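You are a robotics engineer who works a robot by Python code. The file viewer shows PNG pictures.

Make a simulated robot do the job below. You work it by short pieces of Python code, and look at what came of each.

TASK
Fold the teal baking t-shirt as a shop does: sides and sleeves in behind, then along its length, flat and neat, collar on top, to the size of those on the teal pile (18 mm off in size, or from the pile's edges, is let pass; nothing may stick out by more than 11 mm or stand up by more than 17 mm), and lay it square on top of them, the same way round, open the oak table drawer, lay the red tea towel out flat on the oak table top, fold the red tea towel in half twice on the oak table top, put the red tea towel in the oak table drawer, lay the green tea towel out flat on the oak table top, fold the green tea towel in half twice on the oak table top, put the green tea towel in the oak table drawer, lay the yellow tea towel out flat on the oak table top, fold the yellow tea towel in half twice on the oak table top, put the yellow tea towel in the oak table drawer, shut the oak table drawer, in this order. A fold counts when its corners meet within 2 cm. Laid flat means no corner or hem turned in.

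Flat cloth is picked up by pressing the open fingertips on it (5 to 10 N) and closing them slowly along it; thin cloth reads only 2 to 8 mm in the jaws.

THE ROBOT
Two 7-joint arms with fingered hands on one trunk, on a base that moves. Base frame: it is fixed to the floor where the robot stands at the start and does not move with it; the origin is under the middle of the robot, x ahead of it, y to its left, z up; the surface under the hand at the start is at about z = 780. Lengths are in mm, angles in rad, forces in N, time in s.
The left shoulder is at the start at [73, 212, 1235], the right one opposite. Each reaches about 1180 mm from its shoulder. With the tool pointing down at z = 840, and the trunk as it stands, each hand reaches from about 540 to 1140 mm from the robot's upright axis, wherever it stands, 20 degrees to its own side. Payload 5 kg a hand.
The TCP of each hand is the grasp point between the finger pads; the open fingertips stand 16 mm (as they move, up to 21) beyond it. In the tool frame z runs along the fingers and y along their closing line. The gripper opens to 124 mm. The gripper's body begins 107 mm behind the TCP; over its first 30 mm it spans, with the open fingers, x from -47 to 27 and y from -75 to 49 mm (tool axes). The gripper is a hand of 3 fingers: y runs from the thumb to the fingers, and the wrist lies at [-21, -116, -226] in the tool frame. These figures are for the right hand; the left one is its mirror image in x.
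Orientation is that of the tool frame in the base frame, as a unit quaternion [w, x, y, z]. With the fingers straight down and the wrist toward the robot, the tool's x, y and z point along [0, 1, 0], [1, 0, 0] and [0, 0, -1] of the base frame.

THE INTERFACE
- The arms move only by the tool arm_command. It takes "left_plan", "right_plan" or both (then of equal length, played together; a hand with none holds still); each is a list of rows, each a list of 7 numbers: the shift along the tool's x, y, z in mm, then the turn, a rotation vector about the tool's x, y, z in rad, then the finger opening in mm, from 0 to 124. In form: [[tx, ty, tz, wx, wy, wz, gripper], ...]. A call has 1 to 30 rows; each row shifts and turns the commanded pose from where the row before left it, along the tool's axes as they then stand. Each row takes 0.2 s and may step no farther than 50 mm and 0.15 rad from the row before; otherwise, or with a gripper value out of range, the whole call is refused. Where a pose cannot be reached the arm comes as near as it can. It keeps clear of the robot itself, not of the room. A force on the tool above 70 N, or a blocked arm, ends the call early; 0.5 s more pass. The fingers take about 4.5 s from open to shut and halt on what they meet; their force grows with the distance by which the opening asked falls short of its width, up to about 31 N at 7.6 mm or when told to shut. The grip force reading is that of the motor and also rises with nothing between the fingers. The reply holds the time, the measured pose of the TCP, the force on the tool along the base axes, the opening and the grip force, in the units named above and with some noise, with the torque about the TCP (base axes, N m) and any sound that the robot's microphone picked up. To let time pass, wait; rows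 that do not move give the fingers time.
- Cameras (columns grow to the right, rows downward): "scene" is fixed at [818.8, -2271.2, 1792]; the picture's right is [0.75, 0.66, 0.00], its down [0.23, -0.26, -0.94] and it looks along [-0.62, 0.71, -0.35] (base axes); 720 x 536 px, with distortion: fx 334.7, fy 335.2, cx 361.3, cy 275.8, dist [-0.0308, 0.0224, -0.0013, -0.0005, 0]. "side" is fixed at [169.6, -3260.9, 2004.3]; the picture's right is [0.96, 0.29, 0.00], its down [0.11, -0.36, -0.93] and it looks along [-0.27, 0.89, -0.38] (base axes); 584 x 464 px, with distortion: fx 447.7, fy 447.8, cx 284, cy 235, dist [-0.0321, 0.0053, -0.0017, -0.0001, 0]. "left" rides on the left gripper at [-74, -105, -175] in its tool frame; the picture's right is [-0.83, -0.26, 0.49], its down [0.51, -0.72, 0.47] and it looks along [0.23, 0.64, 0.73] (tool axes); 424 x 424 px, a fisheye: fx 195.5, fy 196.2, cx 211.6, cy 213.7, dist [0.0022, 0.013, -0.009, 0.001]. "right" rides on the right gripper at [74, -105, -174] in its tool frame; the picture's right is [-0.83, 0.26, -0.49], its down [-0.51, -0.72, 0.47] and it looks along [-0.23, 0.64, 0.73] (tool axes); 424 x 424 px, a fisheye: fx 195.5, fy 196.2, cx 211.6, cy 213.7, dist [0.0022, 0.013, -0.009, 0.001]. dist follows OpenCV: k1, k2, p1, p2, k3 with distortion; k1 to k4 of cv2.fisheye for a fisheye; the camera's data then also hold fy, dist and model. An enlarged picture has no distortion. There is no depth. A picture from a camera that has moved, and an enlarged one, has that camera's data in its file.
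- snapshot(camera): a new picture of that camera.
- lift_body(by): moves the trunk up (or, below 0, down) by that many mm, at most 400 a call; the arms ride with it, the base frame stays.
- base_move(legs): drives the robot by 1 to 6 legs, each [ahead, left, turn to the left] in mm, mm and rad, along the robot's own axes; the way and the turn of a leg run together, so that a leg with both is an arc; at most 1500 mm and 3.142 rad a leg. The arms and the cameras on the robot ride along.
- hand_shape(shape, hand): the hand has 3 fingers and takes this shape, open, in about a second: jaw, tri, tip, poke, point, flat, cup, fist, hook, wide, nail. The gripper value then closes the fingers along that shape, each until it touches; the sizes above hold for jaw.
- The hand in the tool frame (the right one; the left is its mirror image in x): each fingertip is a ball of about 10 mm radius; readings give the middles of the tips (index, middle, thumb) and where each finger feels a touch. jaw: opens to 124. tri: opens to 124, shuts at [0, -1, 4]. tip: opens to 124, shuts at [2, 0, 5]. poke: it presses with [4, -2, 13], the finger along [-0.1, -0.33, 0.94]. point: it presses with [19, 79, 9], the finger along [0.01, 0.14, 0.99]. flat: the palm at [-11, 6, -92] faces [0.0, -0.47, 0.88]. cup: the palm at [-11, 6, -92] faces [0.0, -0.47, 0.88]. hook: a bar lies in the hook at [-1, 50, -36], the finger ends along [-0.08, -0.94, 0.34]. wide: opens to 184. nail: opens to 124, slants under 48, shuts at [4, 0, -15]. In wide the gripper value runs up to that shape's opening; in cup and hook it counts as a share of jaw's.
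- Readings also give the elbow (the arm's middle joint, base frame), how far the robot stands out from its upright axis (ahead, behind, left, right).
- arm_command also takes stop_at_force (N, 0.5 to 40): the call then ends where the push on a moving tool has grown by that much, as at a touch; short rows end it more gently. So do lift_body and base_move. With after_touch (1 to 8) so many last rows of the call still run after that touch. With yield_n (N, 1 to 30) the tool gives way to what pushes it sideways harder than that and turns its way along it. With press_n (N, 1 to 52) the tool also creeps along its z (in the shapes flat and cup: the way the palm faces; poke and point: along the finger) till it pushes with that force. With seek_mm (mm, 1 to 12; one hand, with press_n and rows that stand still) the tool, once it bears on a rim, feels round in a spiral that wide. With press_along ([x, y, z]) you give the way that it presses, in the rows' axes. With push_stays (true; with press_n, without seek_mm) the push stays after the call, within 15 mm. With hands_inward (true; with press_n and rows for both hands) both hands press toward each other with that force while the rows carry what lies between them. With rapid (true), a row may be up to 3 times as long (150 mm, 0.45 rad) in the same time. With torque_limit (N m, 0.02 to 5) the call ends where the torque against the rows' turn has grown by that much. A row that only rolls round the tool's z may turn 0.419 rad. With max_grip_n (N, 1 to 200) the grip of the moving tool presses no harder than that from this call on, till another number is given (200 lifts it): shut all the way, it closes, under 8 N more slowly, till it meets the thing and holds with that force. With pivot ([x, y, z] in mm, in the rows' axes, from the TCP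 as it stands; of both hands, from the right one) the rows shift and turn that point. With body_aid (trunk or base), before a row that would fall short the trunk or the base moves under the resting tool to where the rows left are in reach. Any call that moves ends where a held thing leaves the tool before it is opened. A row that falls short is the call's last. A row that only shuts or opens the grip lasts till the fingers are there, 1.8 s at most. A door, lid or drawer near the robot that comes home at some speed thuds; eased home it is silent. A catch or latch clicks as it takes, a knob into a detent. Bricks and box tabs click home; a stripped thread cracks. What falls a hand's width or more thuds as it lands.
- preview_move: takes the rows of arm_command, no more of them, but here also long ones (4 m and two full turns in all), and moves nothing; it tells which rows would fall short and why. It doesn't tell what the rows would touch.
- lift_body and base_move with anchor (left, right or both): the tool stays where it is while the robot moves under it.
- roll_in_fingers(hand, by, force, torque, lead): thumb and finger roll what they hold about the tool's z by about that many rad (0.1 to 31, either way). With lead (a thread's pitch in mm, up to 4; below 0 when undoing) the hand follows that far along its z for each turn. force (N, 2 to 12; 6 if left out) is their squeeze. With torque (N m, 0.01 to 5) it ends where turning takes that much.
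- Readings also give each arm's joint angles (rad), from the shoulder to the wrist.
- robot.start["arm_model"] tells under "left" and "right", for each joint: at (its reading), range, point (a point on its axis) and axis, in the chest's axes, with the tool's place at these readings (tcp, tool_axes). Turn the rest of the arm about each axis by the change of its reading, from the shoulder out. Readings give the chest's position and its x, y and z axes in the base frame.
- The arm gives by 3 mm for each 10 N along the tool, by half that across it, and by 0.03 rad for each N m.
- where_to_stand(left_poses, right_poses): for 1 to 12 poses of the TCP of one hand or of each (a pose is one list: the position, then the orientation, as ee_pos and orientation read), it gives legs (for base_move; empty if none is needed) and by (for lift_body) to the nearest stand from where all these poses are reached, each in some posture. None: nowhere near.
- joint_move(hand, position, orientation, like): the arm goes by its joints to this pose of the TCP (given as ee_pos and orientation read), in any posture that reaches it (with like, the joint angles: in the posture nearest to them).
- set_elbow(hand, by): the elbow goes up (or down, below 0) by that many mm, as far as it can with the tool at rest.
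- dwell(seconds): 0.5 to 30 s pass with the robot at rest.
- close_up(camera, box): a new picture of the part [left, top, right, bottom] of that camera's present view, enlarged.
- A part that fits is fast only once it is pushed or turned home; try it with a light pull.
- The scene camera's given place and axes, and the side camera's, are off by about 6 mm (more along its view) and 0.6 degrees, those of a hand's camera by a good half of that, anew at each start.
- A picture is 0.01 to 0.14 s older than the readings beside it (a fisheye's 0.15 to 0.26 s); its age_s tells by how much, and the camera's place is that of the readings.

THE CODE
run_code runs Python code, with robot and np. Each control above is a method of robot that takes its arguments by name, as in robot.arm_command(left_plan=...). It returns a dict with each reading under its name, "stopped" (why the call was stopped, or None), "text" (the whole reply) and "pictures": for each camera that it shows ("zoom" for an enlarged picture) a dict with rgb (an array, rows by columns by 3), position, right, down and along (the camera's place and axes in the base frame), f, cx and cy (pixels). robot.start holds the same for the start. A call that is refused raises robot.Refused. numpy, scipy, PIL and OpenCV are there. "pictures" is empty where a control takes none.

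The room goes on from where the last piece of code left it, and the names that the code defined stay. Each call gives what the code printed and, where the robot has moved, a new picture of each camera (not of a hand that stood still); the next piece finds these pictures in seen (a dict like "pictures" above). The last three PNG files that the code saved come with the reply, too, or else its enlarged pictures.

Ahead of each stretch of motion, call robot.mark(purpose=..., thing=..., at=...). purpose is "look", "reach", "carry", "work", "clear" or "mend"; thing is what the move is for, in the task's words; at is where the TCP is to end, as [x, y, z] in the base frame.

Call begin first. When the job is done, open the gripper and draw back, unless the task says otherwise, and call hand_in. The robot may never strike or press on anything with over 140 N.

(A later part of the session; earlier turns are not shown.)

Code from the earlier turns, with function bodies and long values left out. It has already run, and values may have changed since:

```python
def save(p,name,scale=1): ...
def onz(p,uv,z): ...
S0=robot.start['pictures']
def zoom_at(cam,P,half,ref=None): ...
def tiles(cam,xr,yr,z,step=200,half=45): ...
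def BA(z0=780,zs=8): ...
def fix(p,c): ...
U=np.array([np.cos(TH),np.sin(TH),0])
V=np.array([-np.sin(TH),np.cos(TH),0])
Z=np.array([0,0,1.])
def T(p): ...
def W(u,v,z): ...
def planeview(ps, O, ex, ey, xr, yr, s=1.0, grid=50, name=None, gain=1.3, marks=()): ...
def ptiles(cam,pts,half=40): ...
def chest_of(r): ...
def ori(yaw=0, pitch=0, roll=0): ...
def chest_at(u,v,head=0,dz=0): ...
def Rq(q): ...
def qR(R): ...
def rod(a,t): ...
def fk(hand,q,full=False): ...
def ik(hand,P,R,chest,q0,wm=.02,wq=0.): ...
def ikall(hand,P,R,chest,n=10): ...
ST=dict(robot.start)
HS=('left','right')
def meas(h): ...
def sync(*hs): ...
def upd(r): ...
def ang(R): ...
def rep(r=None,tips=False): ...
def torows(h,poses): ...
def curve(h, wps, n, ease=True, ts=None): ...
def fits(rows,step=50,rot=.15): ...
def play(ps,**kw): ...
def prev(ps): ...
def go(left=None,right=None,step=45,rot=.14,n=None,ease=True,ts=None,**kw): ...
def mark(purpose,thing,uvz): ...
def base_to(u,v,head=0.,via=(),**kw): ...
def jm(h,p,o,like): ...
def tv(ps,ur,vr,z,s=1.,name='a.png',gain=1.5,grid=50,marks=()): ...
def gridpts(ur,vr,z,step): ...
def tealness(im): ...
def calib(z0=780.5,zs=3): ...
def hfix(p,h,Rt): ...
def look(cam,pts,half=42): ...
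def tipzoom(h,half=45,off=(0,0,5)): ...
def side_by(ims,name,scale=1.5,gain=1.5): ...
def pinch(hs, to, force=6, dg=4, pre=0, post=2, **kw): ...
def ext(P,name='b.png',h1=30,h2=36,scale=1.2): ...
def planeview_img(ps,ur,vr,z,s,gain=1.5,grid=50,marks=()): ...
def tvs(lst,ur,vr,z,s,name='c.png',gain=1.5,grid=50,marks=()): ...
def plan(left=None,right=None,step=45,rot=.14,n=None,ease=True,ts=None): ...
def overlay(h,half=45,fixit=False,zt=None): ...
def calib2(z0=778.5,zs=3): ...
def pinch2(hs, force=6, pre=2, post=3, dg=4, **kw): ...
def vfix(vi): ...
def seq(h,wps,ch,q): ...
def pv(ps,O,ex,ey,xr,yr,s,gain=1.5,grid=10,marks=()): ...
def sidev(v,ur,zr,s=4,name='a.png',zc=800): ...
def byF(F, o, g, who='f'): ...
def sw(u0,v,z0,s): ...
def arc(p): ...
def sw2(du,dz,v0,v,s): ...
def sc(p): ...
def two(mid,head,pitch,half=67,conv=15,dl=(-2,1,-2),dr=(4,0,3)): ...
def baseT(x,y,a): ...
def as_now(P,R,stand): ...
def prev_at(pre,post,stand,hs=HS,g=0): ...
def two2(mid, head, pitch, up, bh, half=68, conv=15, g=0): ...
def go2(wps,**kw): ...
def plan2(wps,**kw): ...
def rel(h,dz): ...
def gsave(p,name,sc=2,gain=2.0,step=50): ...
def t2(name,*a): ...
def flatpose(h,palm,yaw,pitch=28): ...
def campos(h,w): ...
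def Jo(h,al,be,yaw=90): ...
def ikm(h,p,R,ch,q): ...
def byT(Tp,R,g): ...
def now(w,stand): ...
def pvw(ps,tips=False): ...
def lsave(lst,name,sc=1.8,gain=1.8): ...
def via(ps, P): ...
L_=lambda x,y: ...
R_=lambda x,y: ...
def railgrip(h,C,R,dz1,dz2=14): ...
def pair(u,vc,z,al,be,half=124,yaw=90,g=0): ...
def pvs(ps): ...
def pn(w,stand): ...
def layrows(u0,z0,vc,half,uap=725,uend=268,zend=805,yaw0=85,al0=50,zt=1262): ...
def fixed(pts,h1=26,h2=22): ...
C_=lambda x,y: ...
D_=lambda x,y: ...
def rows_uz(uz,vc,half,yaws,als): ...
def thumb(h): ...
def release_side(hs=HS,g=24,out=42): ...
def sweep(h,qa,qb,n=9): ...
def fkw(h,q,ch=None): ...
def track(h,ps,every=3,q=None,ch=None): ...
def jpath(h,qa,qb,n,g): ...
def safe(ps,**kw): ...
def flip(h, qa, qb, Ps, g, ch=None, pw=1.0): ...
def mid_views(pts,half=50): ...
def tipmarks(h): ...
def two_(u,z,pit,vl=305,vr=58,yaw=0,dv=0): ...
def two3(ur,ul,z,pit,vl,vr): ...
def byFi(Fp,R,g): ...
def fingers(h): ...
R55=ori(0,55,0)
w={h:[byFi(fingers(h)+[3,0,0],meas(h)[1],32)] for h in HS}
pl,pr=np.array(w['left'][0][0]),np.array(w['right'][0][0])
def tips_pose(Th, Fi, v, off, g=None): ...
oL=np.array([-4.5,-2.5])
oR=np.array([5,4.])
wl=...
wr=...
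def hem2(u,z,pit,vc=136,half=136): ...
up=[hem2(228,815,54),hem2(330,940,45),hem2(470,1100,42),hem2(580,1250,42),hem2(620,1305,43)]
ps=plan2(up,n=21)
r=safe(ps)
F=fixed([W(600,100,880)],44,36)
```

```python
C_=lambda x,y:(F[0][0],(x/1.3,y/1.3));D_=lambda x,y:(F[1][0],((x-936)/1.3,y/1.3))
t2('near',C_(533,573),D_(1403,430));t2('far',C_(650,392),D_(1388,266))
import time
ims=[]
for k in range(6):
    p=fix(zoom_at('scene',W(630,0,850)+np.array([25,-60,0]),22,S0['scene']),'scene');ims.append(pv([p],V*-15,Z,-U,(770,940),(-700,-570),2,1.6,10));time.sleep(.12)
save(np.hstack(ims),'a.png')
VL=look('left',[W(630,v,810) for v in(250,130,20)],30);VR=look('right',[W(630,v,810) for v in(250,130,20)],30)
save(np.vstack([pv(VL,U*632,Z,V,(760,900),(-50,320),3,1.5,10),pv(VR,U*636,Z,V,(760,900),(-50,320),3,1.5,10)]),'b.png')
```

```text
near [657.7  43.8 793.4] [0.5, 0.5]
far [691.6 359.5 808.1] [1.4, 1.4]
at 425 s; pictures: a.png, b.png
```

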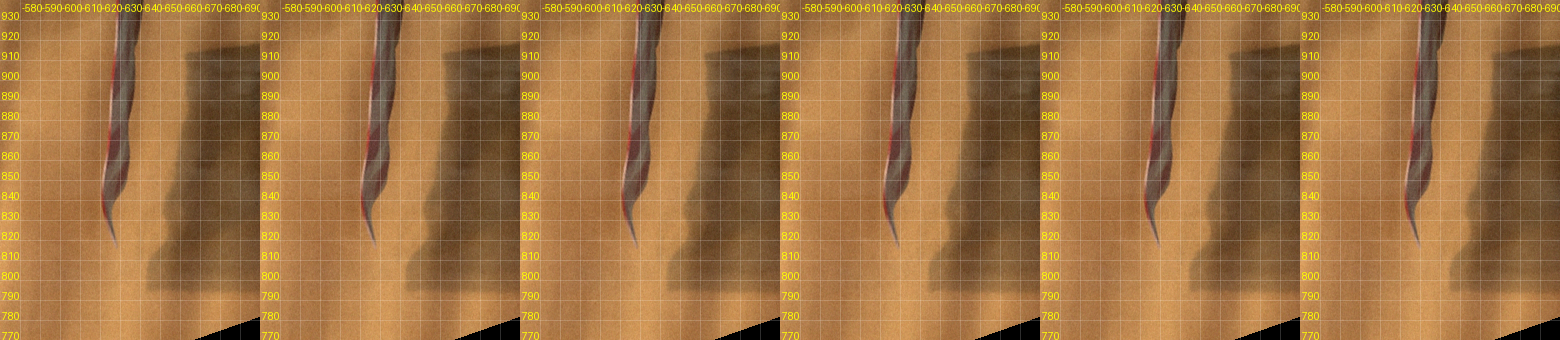

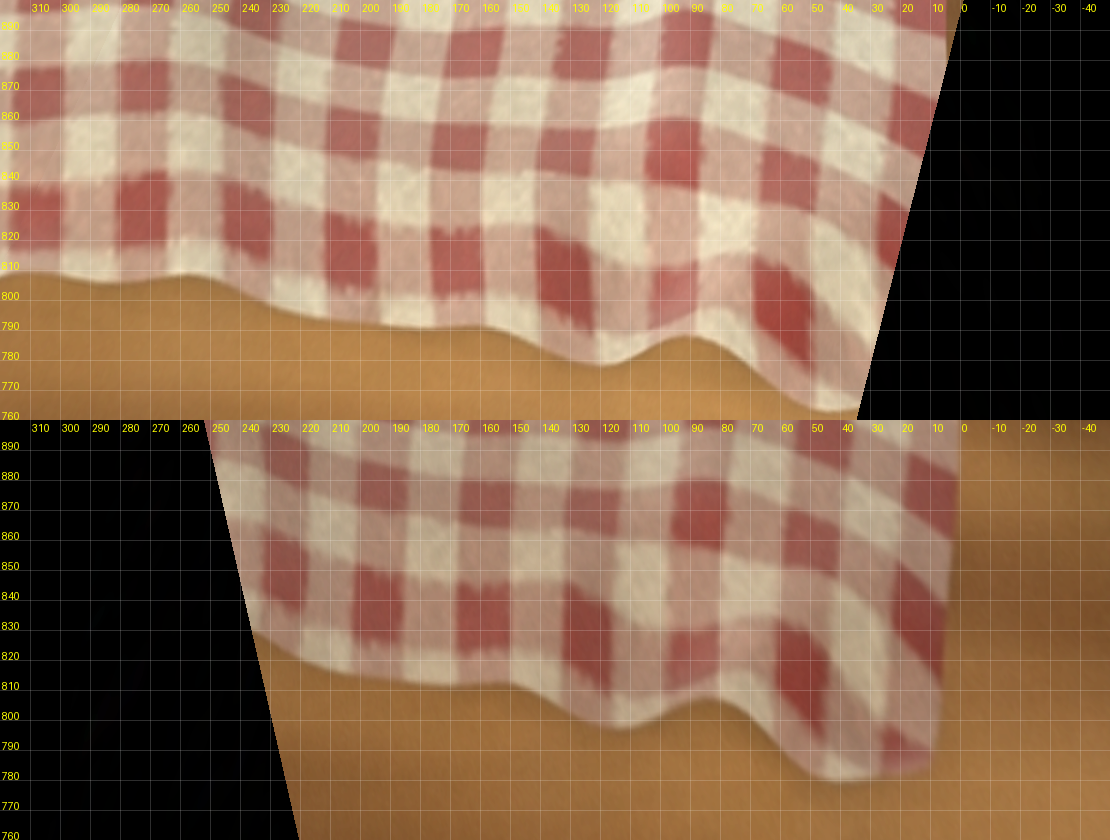

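```python
rep()
sc=robot.snapshot(camera='scene')['pictures']['scene'];sd=robot.snapshot(camera='side')['pictures']['side']
a=zoom_at('scene',W(500,130,950),110,S0['scene']);b=zoom_at('side',W(500,130,950),110,S0['side'])
side_by([a,b],'a.png',1.3,1.5)
l=robot.snapshot(camera='left')['pictures']['left'];r=robot.snapshot(camera='right')['pictures']['right']
lsave([l,r],'b.png')
```

```text
left [ 615.9  272.9 1301.4] [-0.  42.7  0.2] open 1.9 gf 16.2 F [-0.1 -0.4 -0.6] q [ 2.3   0.67 -1.63  1.57  0.5  -0.94  1.31] dcmd [ 0.4  0.9 -0.6]
right [ 627.5   -1.5 1305.8] [-0.  42.6  0.2] open 0.0 gf 16.7 F [ 0.3 -0.1  0.1] q [ 2.31  0.65 -1.63  1.52  0.52 -0.92  1.29] dcmd [ 2.5 -1.5 -3.7]
at 428 s; pictures: a.png, b.png
```

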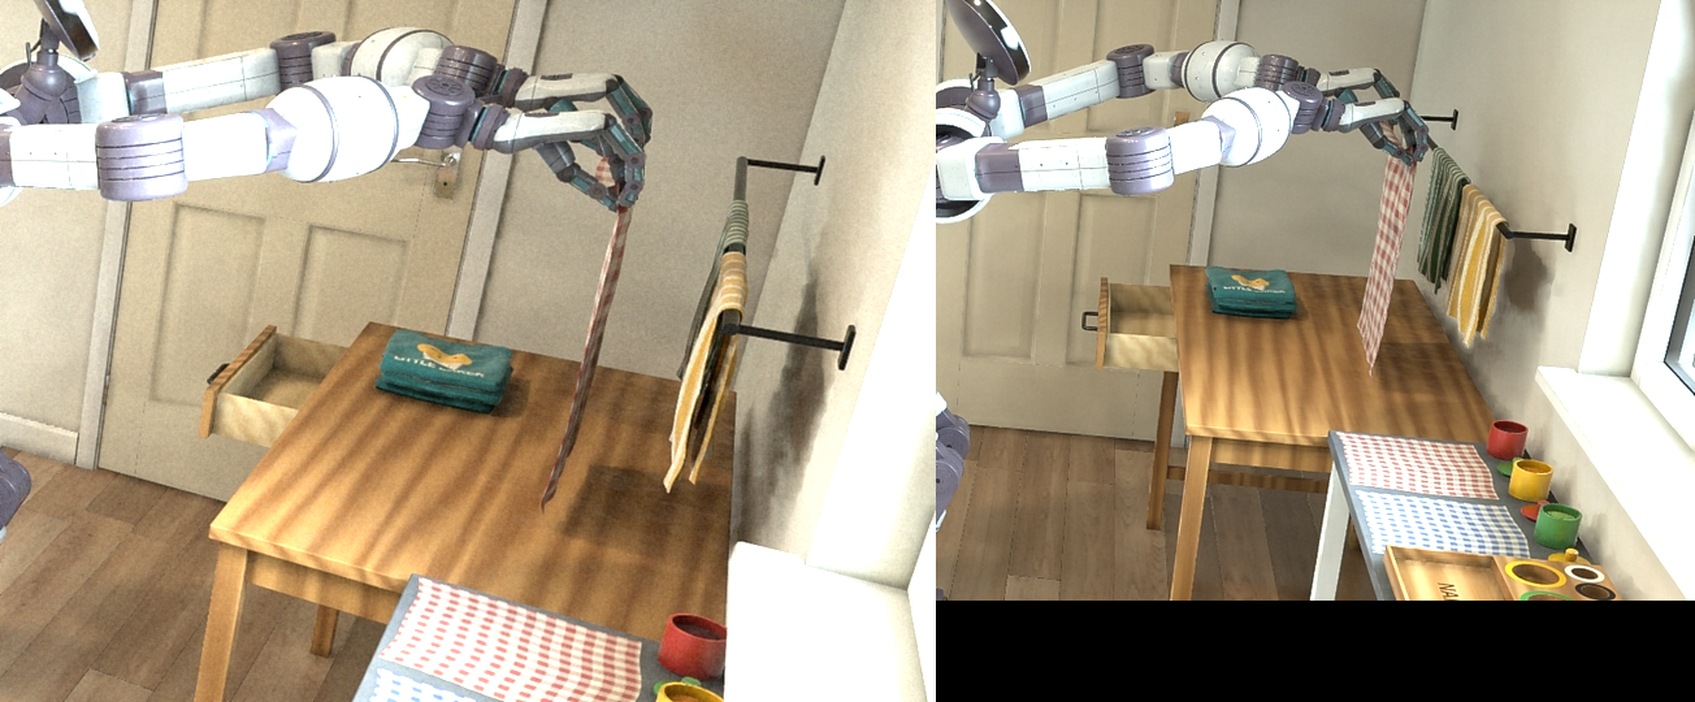

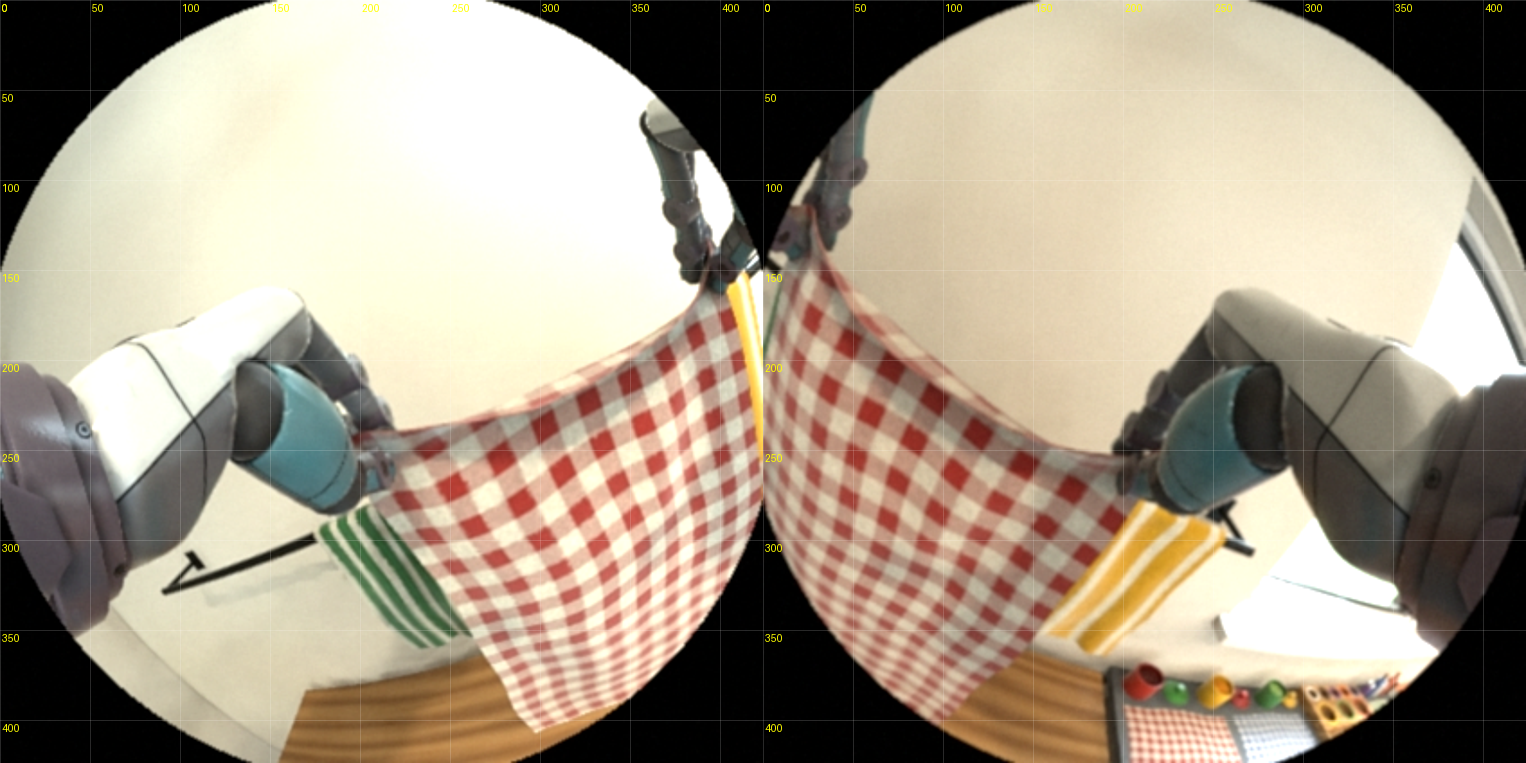

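```python
def rows2(ws):
    return {h:[(W(*w[h][0]),w[h][1] if np.shape(w[h][1])==(3,3) else ori(*w[h][1]),w[h][2]) for w in ws] for h in ws[0]}
s=(1-np.cos(np.linspace(0,np.pi,10)[1:]))/2
uz=[(620+96*x,1305-3*x) for x in s]+[(713,1294),(704,1286),(691,1278),(676,1271),(661,1264),(647,1257),(635,1248),(628,1241)]
ps=rows2([hem2(u,z,43) for u,z in uz])
mark('work','red tea towel',(628,136,1241))
r=safe(ps);rep(r)
a=zoom_at('scene',W(680,60,820)+np.array([25,-60,0]),36,S0['scene']);b=zoom_at('side',W(680,130,820),30,S0['side'])
side_by([a,b],'a.png',1.3,1.6)
l=robot.snapshot(camera='left')['pictures']['left'];r_=robot.snapshot(camera='right')['pictures']['right']
lsave([l,r_],'b.png')
```

```text
17: every row is in reach
left [ 623.7  272.2 1237.4] [ 0.  43.   0.1] open 1.9 gf 16.6 F [-0.3  0.  -0.3] q [ 2.22  0.68 -1.64  1.58  0.38 -0.93  1.39] dcmd [ 0.2  0.2 -0.6]
right [ 635.5   -1.7 1241.3] [-0.1 42.7  0.2] open 0.0 gf 16.0 F [ 0.6 -0.3 -0.1] q [ 2.22  0.65 -1.63  1.54  0.4  -0.9   1.37] dcmd [ 2.5 -1.7 -4.2]
t: 432.0 | left joints allow a turn about the tool's z of: [0.698, -2.443] | right joints allow a turn about the tool's z of: [2.618, -0.698] | trunk travel left (down, up): [-430.0, 133.0] | robot x, y, heading: [-388.0, 111.1, 0.055] | stands out: [1040.0, 260.0, 570.0, 560.0] | chest position: [-331.1, 115.3, 1246.1] | stops so far: 1
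at 433 s; pictures: scene, right, left, side, a.png, b.png
```

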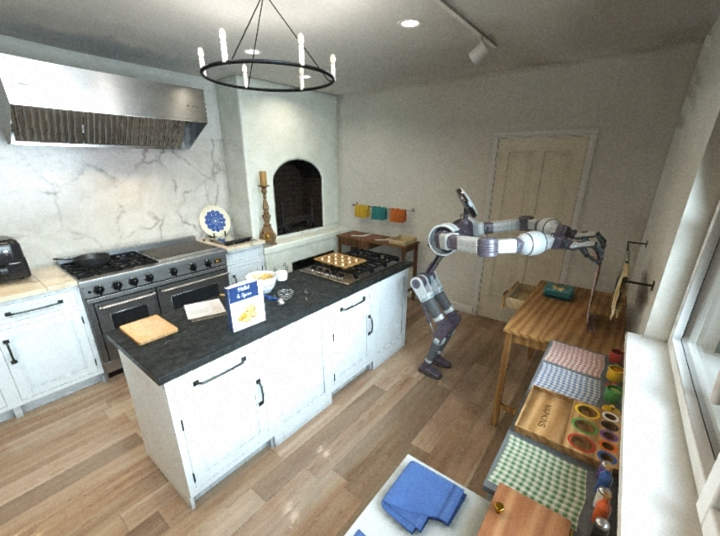

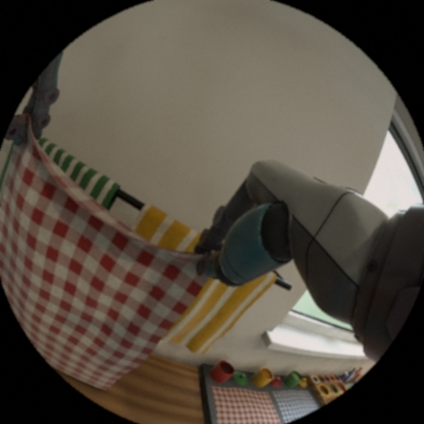

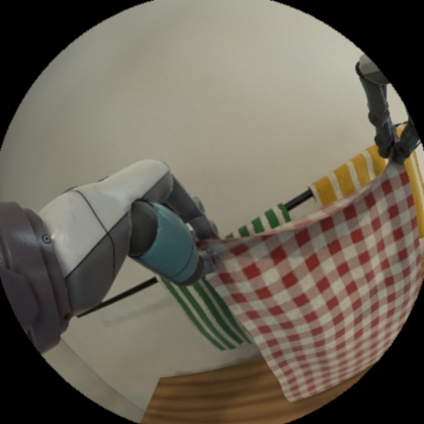

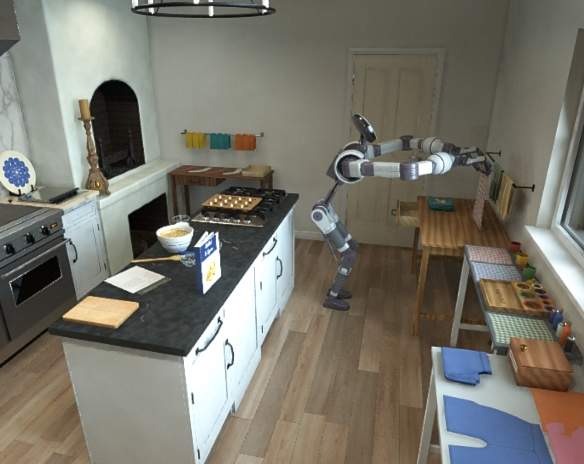

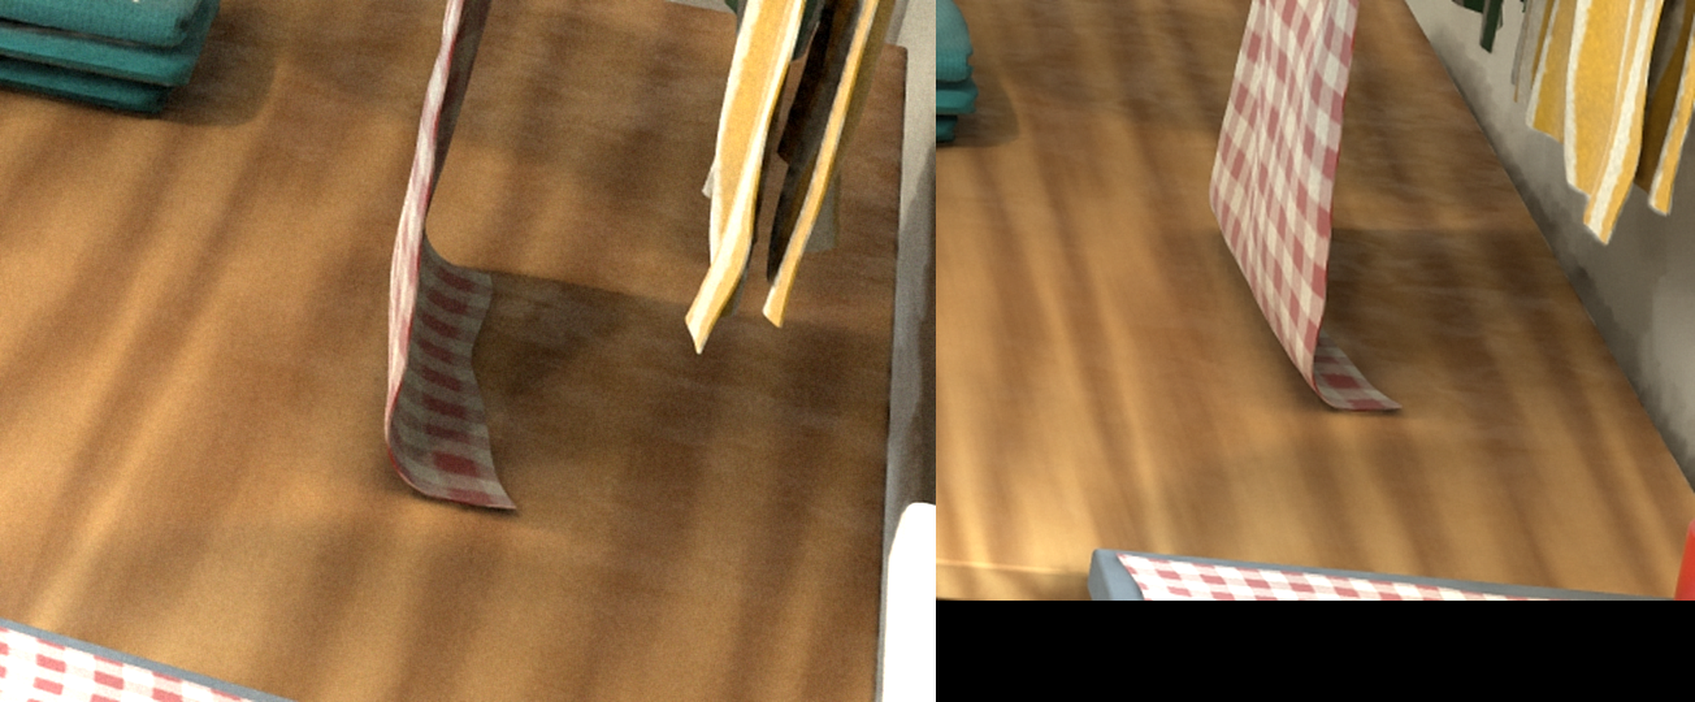

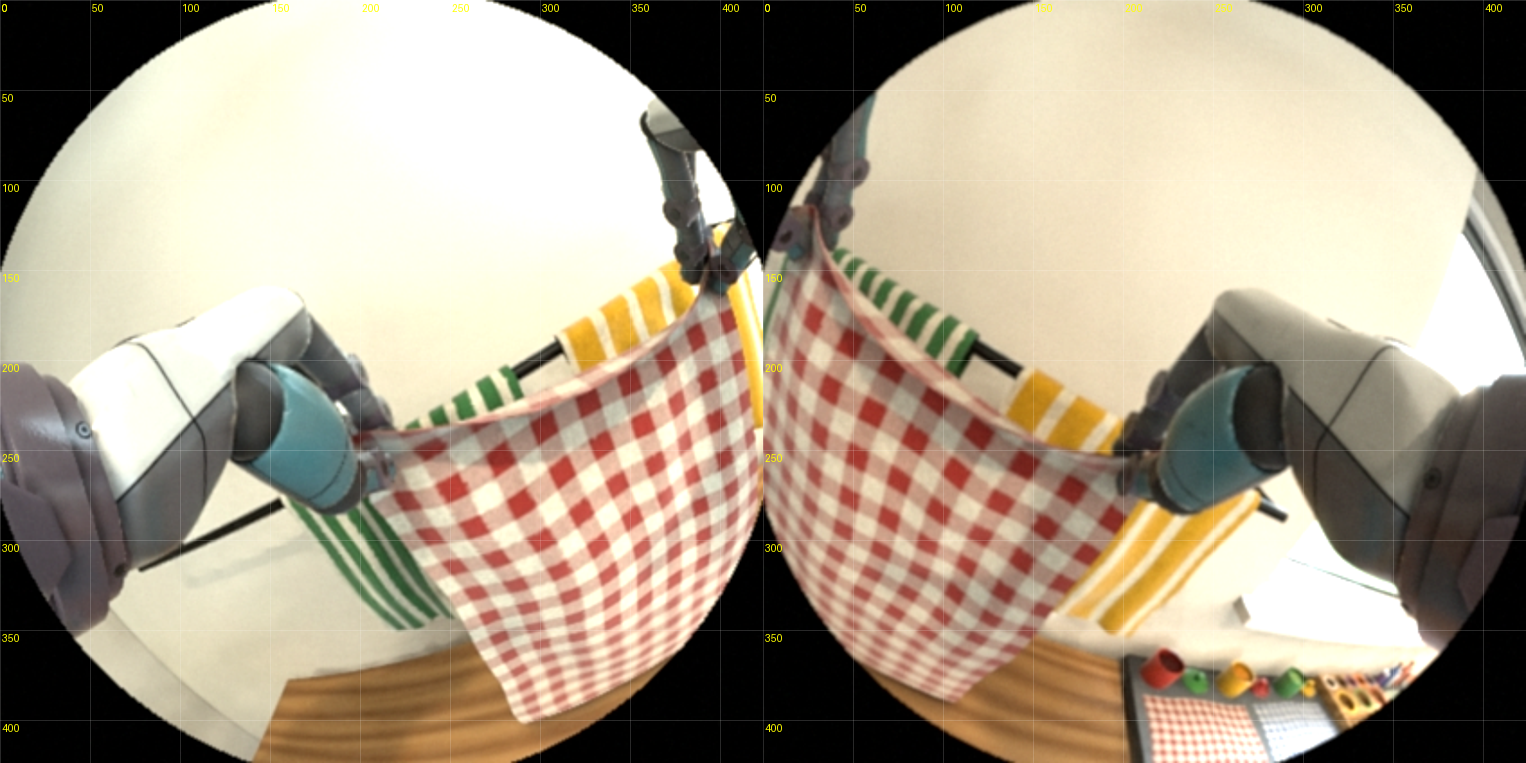

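```python
A=fix(a,'scene');B=fix(b,'side')
print(a['rgb'].shape,b['rgb'].shape)
t2('near corner',(A,(516/1.3,510/1.3)),(B,((1402-936)/1.3,408/1.3)))
print(T(onz(A,(516/1.3,510/1.3),781)),T(onz(A,(493/1.3,272/1.3),783)),T(onz(A,(472/1.3,355/1.3),790)))
w=np.array([.4,.75]+[1]*13+[.85,.6,.35,.15]);s=np.cumsum(w)/w.sum()
uz=[(628+(212-628)*x,1241+(793-1241)*x) for x in s]
pit=np.interp(s,[0,.5,1],[43,45,55])
ps=rows2([hem2(u,z,p) for (u,z),p in zip(uz,pit)])
print(pvs(ps));track('left',ps['left']);track('right',ps['right']);print(T(ST['left_elbow']))
```

```text
(540, 720, 3) (462, 584, 3)
near corner [712.8  28.1 778.8] [0.4, 0.4]
[712.5809279   23.96403019 781.        ] [680.35190912 324.53362319 783.        ] [680.55538255 183.39496397 790.        ]
19: every row is in reach
    l [ 568.  272. 1178.] [ 0. 44. -0.] [ 2.11  0.76 -1.6   1.78  0.24 -1.02  1.46] 0 [  70.  650. 1260.]
    l [ 490.  272. 1095.] [-0. 44. -0.] [ 1.96  0.85 -1.59  1.99  0.05 -1.14  1.57] 0 [  40.  680. 1200.]
    l [ 413.  272. 1011.] [ 0. 45. -0.] [ 1.79  0.91 -1.62  2.15 -0.17 -1.25  1.65] 0 [  10.  700. 1150.]
    l [335. 272. 928.] [-0. 49. -0.] [ 1.57  0.93 -1.67  2.23 -0.49 -1.36  1.75] 0 [ -30.  710. 1090.]
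    l [258. 272. 844.] [-0. 53.  0.] [ 1.34  0.93 -1.72  2.23 -0.82 -1.45  1.83] 0 [ -70.  710. 1030.]
    l [211. 272. 794.] [ 0. 55. -0.] [ 1.18  0.91 -1.72  2.18 -1.01 -1.49  1.88] 0 [-100.  700.  990.]
    l [208. 272. 790.] [-0. 55.  0.] [ 1.15  0.91 -1.7   2.18 -1.03 -1.48  1.88] 0 [-110.  700.  980.]
    r [ 577.   -0. 1186.] [ 0. 44. -0.] [ 2.11  0.74 -1.59  1.74  0.26 -1.01  1.45] 0 [  70. -370. 1260.]
    r [ 500.   -0. 1102.] [-0. 44. -0.] [ 1.97  0.83 -1.59  1.96  0.06 -1.13  1.55] 0 [  40. -410. 1210.]
    r [ 422.    0. 1019.] [ 0. 45. -0.] [ 1.8   0.89 -1.61  2.13 -0.15 -1.24  1.64] 0 [  10. -430. 1150.]
    r [345.  -0. 935.] [-0. 49. -0.] [ 1.59  0.92 -1.66  2.22 -0.47 -1.35  1.74] 0 [ -20. -440. 1090.]
    r [267.  -0. 852.] [-0. 53.  0.] [ 1.36  0.92 -1.71  2.22 -0.8  -1.44  1.82] 0 [ -60. -440. 1030.]
    r [221.  -0. 802.] [ 0. 55. -0.] [ 1.2   0.9  -1.71  2.18 -0.99 -1.47  1.86] 0 [-100. -430.  990.]
    r [217.   0. 798.] [-0. 55.  0.] [ 1.17  0.9  -1.69  2.18 -1.01 -1.47  1.86] 0 [-100. -430.  980.]
[  84.29583206  618.32924296 1301.        ]
at 433 s; pictures: scene, side
```

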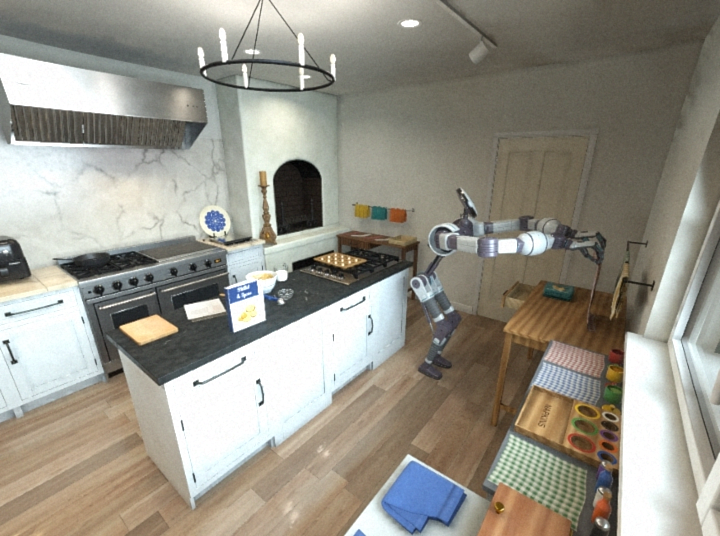

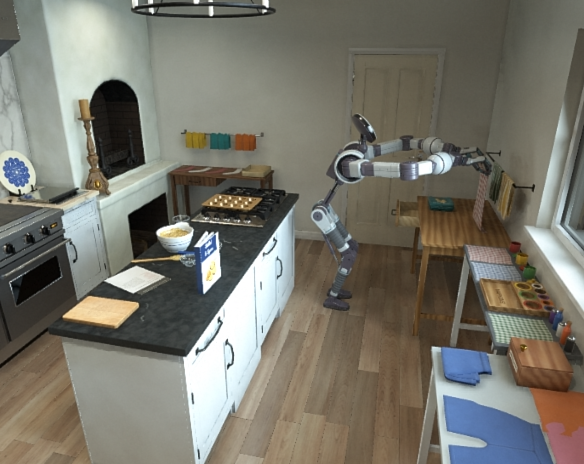

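```python
mark('work','red tea towel',(212,136,793))
r=safe(ps);rep(r)
FX=fixed(gridpts((180,780),(-40,360),780,200))
a=planeview_img(FX[0],(150,800),(-100,400),780,1.3);b=planeview_img(FX[1],(150,800),(-100,400),780,1.3)
side_by([a,b],'a.png',1,1)
l=robot.snapshot(camera='left')['pictures']['left'];r_=robot.snapshot(camera='right')['pictures']['right']
lsave([l,r_],'b.png')
```

```text
19: every row is in reach
left [208.4 271.8 789.3] [ 0.2 54.9 -0.2] open 1.9 gf 16.0 F [ 0.6 -0.1 -0.2] q [ 1.43  0.86 -2.02  2.18 -0.95 -1.64  1.98] dcmd [ 0.9 -0.2 -0.7]
right [ 2.187e+02 -4.000e-01  7.956e+02] [-0.1 54.8  0.2] open 0.0 gf 16.7 F [ 0.4 -0.   0.4] q [ 1.44  0.86 -2.01  2.18 -0.92 -1.62  1.98] dcmd [ 1.7 -0.4 -1.9]
t: 437.4 | left joints allow a turn about the tool's z of: [4.887, -3.316] | right joints allow a turn about the tool's z of: [3.316, -4.887] | trunk travel left (down, up): [-430.0, 133.0] | robot x, y, heading: [-388.0, 111.1, 0.055] | stands out: [620.0, 260.0, 640.0, 640.0] | chest position: [-330.5, 115.5, 1245.1] | stops so far: 1
at 438 s; pictures: scene, right, left, side, a.png, b.png
```

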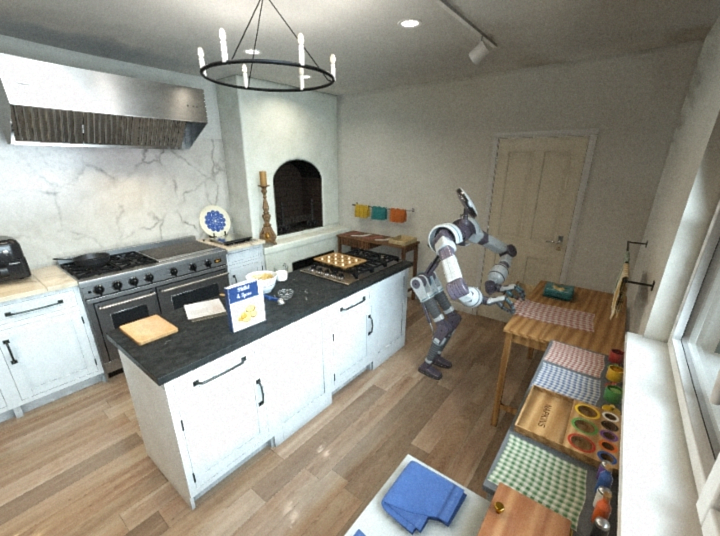

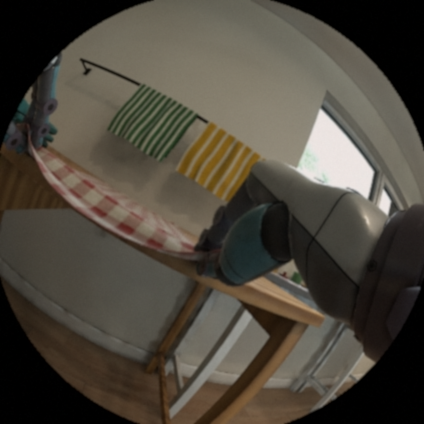

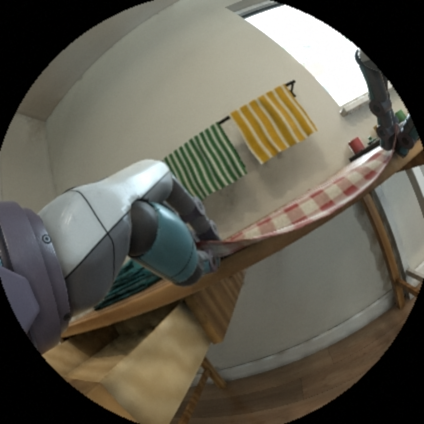

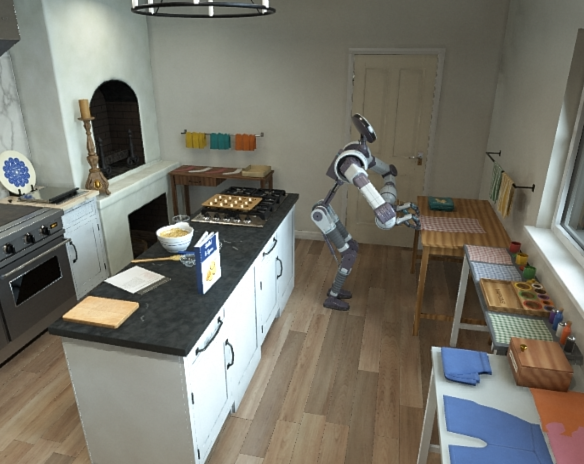

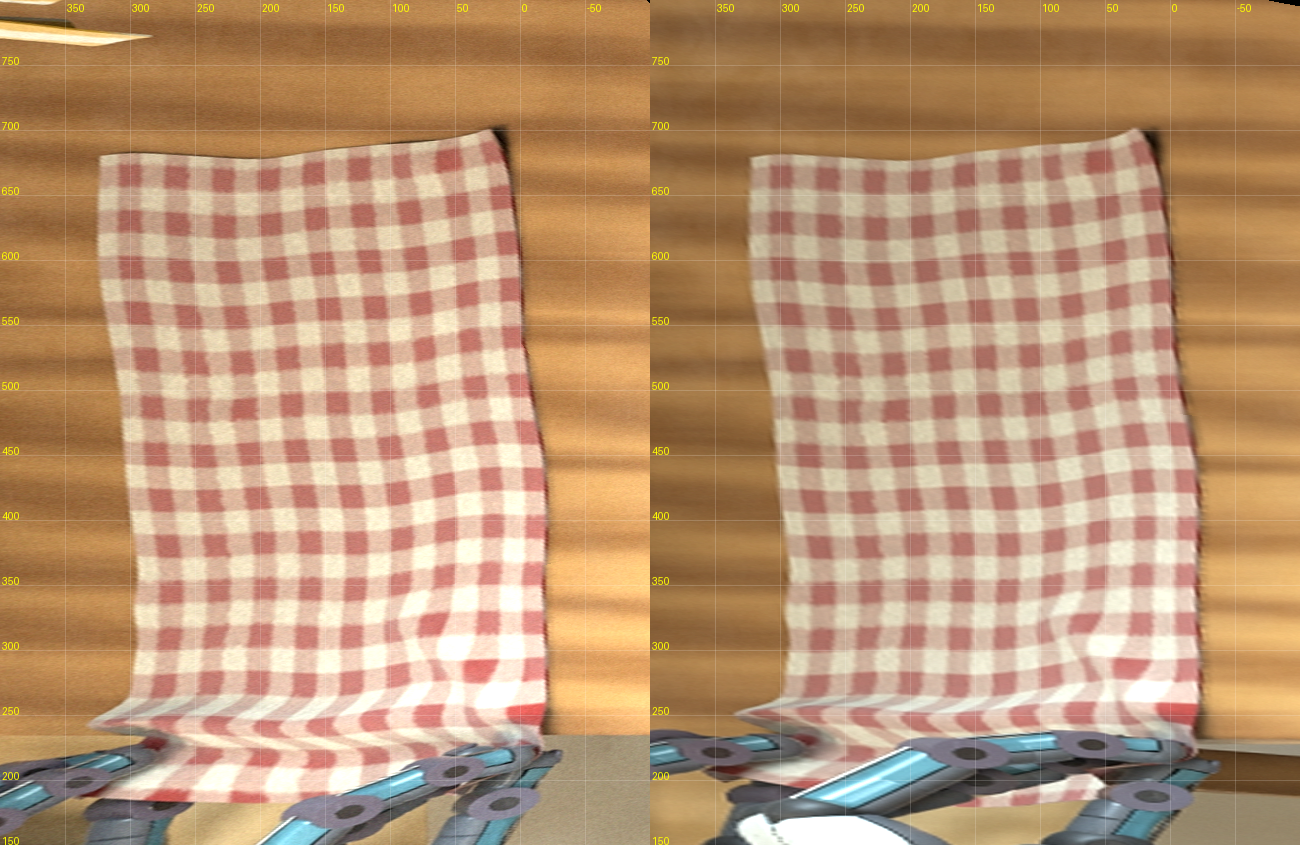

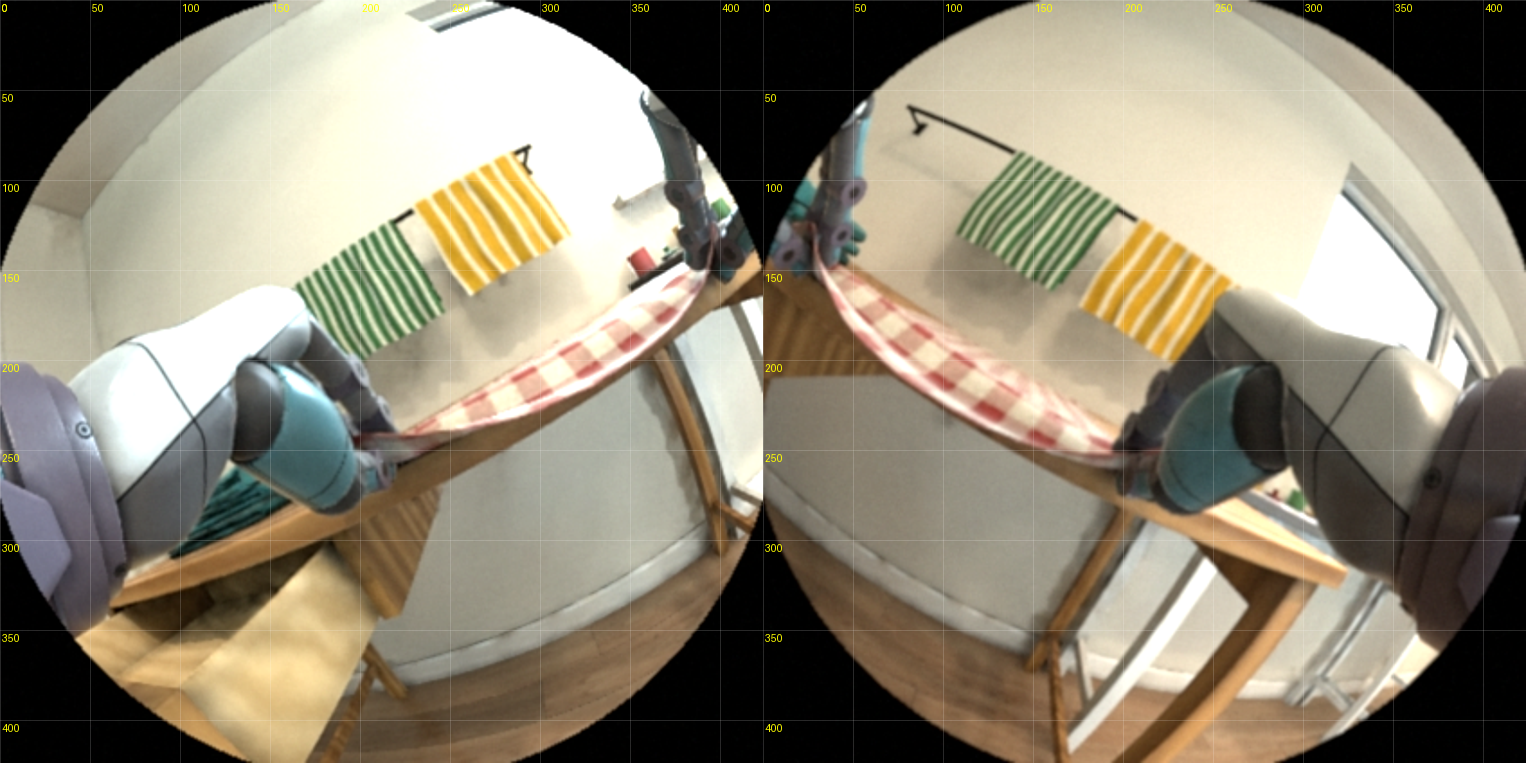

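```python
def hh(u,z,pit,g,vl=272,vr=0,ul=None,yaw=0): return dict(left=(((u if ul is None else ul)-4.5,vl,z-3),(yaw,pit,0),g),right=((u+5,vr,z+4.5),(yaw,pit,0),g))
mark('clear','red tea towel',(180,136,800))
ps=plan2([hh(211,792,55,28),hh(180,797,48,34)],n=7,ts=[.55,1]);print(pvs(ps))
r=safe(ps)
mark('reach','red tea towel',(550,155,800))
ps=plan2([hh(185,850,35,40),hh(330,880,12,50,268,25),hh(500,840,0,60,262,50),hh(550,801,-1,60,260,55)],n=13);track('left',ps['left']);
r=safe(ps);rep(r,True)
FX=fixed(gridpts((180,780),(-40,360),780,200))
a=planeview_img(FX[0],(150,800),(-100,400),780,1.3);b=planeview_img(FX[1],(150,800),(-100,400),780,1.3)
side_by([a,b],'a.png',1,1)
```

```text
Traceback (most recent call last):
  File "code145", line 3, in <module>
    ps=plan2([hh(211,792,55,28),hh(180,797,48,34)],n=7,ts=[.55,1]);print(pvs(ps))
  File "code63", line 8, in plan2
    def plan2(wps,**kw): return plan(left=[w['left'] for w in wps],right=[w['right'] for w in wps],**kw)
                                ~~~~^^^^^^^^^^^^^^^^^^^^^^^^^^^^^^^^^^^^^^^^^^^^^^^^^^^^^^^^^^^^^^^^^^^^
  File "code25", line 5, in plan
    ps={h:curve(h,w[h],k,ease,ts) for h in w}
          ~~~~~^^^^^^^^^^^^^^^^^^
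  File "code9", line 39, in curve
    f=PchipInterpolator(ts,P);sl=Slerp(ts,Rot.from_matrix(np.array(Rs)))
ValueError: The length of `y` along `axis`=0 doesn't match the length of `x`
at 438 s; pictures: none, as the robot has not moved
```

```python
mark('clear','red tea towel',(180,136,800))
ps=plan2([hh(211,792,55,28),hh(180,797,48,34)],n=7,ts=[0,.55,1])
r=safe(ps)
mark('reach','red tea towel',(550,155,800))
ps=plan2([hh(185,850,35,40),hh(330,880,12,50,268,25),hh(500,840,0,60,262,50),hh(550,801,-1,60,260,55)],n=13);track('left',ps['left']);
r=safe(ps);rep(r,True)
FX=fixed(gridpts((180,780),(-40,360),780,200))
a=planeview_img(FX[0],(150,800),(-100,400),780,1.3);b=planeview_img(FX[1],(150,800),(-100,400),780,1.3)
side_by([a,b],'a.png',1,1)
```

```text
7: every row is in reach
    l [183. 272. 850.] [-0. 34.  0.] [ 1.5   0.98 -1.82  2.46 -0.41 -1.53  1.74] 0 [ -60.  720. 1080.]
    l [283. 269. 875.] [ 0. 18.  0.] [ 1.68  0.94 -1.63  2.28  0.21 -1.33  1.56] 0 [ -20.  710. 1120.]
    l [391. 266. 870.] [ 0.  8. -0.] [ 1.76  0.82 -1.56  1.95  0.56 -1.19  1.34] 0 [  30.  670. 1140.]
    l [489. 262. 840.] [ 0.  1. -0.] [ 1.77  0.66 -1.53  1.57  0.77 -1.09  1.11] 0 [  80.  610. 1130.]
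    l [546. 260. 798.] [-0. -1. -0.] [ 1.74  0.55 -1.52  1.32  0.82 -0.99  0.98] 0 [ 100.  560. 1110.]
15: every row is in reach
left [545.9 259.5 798.6] [-0.1 -0.7 -0.2] open 58.6 gf 0.1 F [-0.2 -0.5 -0.3] q [ 1.86  0.55 -1.72  1.32  0.9  -0.9   1.07] dcmd [ 0.4 -0.5  0.6]
    tips [[-10.0, 38.6, 5.2], [16.3, 39.0, 5.1], [0.6, -39.8, 2.8]] [[584.4, 249.4, 792.9], [584.9, 275.7, 792.9], [506.1, 260.2, 796.3]]
right [555.6  55.2 802.6] [-0.1 -1.1  0.2] open 58.4 gf 0.1 F [ 0.3 -0.5  0.4] q [ 1.84  0.46 -1.68  1.26  0.9  -0.95  1.07] dcmd [ 0.6  0.2 -2.9]
    tips [[10.0, 38.4, 6.1], [-16.0, 38.8, 5.3], [-0.2, -39.2, 3.1]] [[593.9, 65.2, 795.8], [594.2, 39.2, 796.5], [516.3, 55.1, 800.3]]
t: 444.7 | left joints allow a turn about the tool's z of: [1.745, -1.745] | right joints allow a turn about the tool's z of: [1.571, -1.571] | trunk travel left (down, up): [-430.0, 133.0] | robot x, y, heading: [-388.1, 111.1, 0.055] | stands out: [1010.0, 260.0, 510.0, 480.0] | chest position: [-331.3, 115.5, 1245.7] | stops so far: 1
at 445 s; pictures: scene, right, left, side, a.png
```

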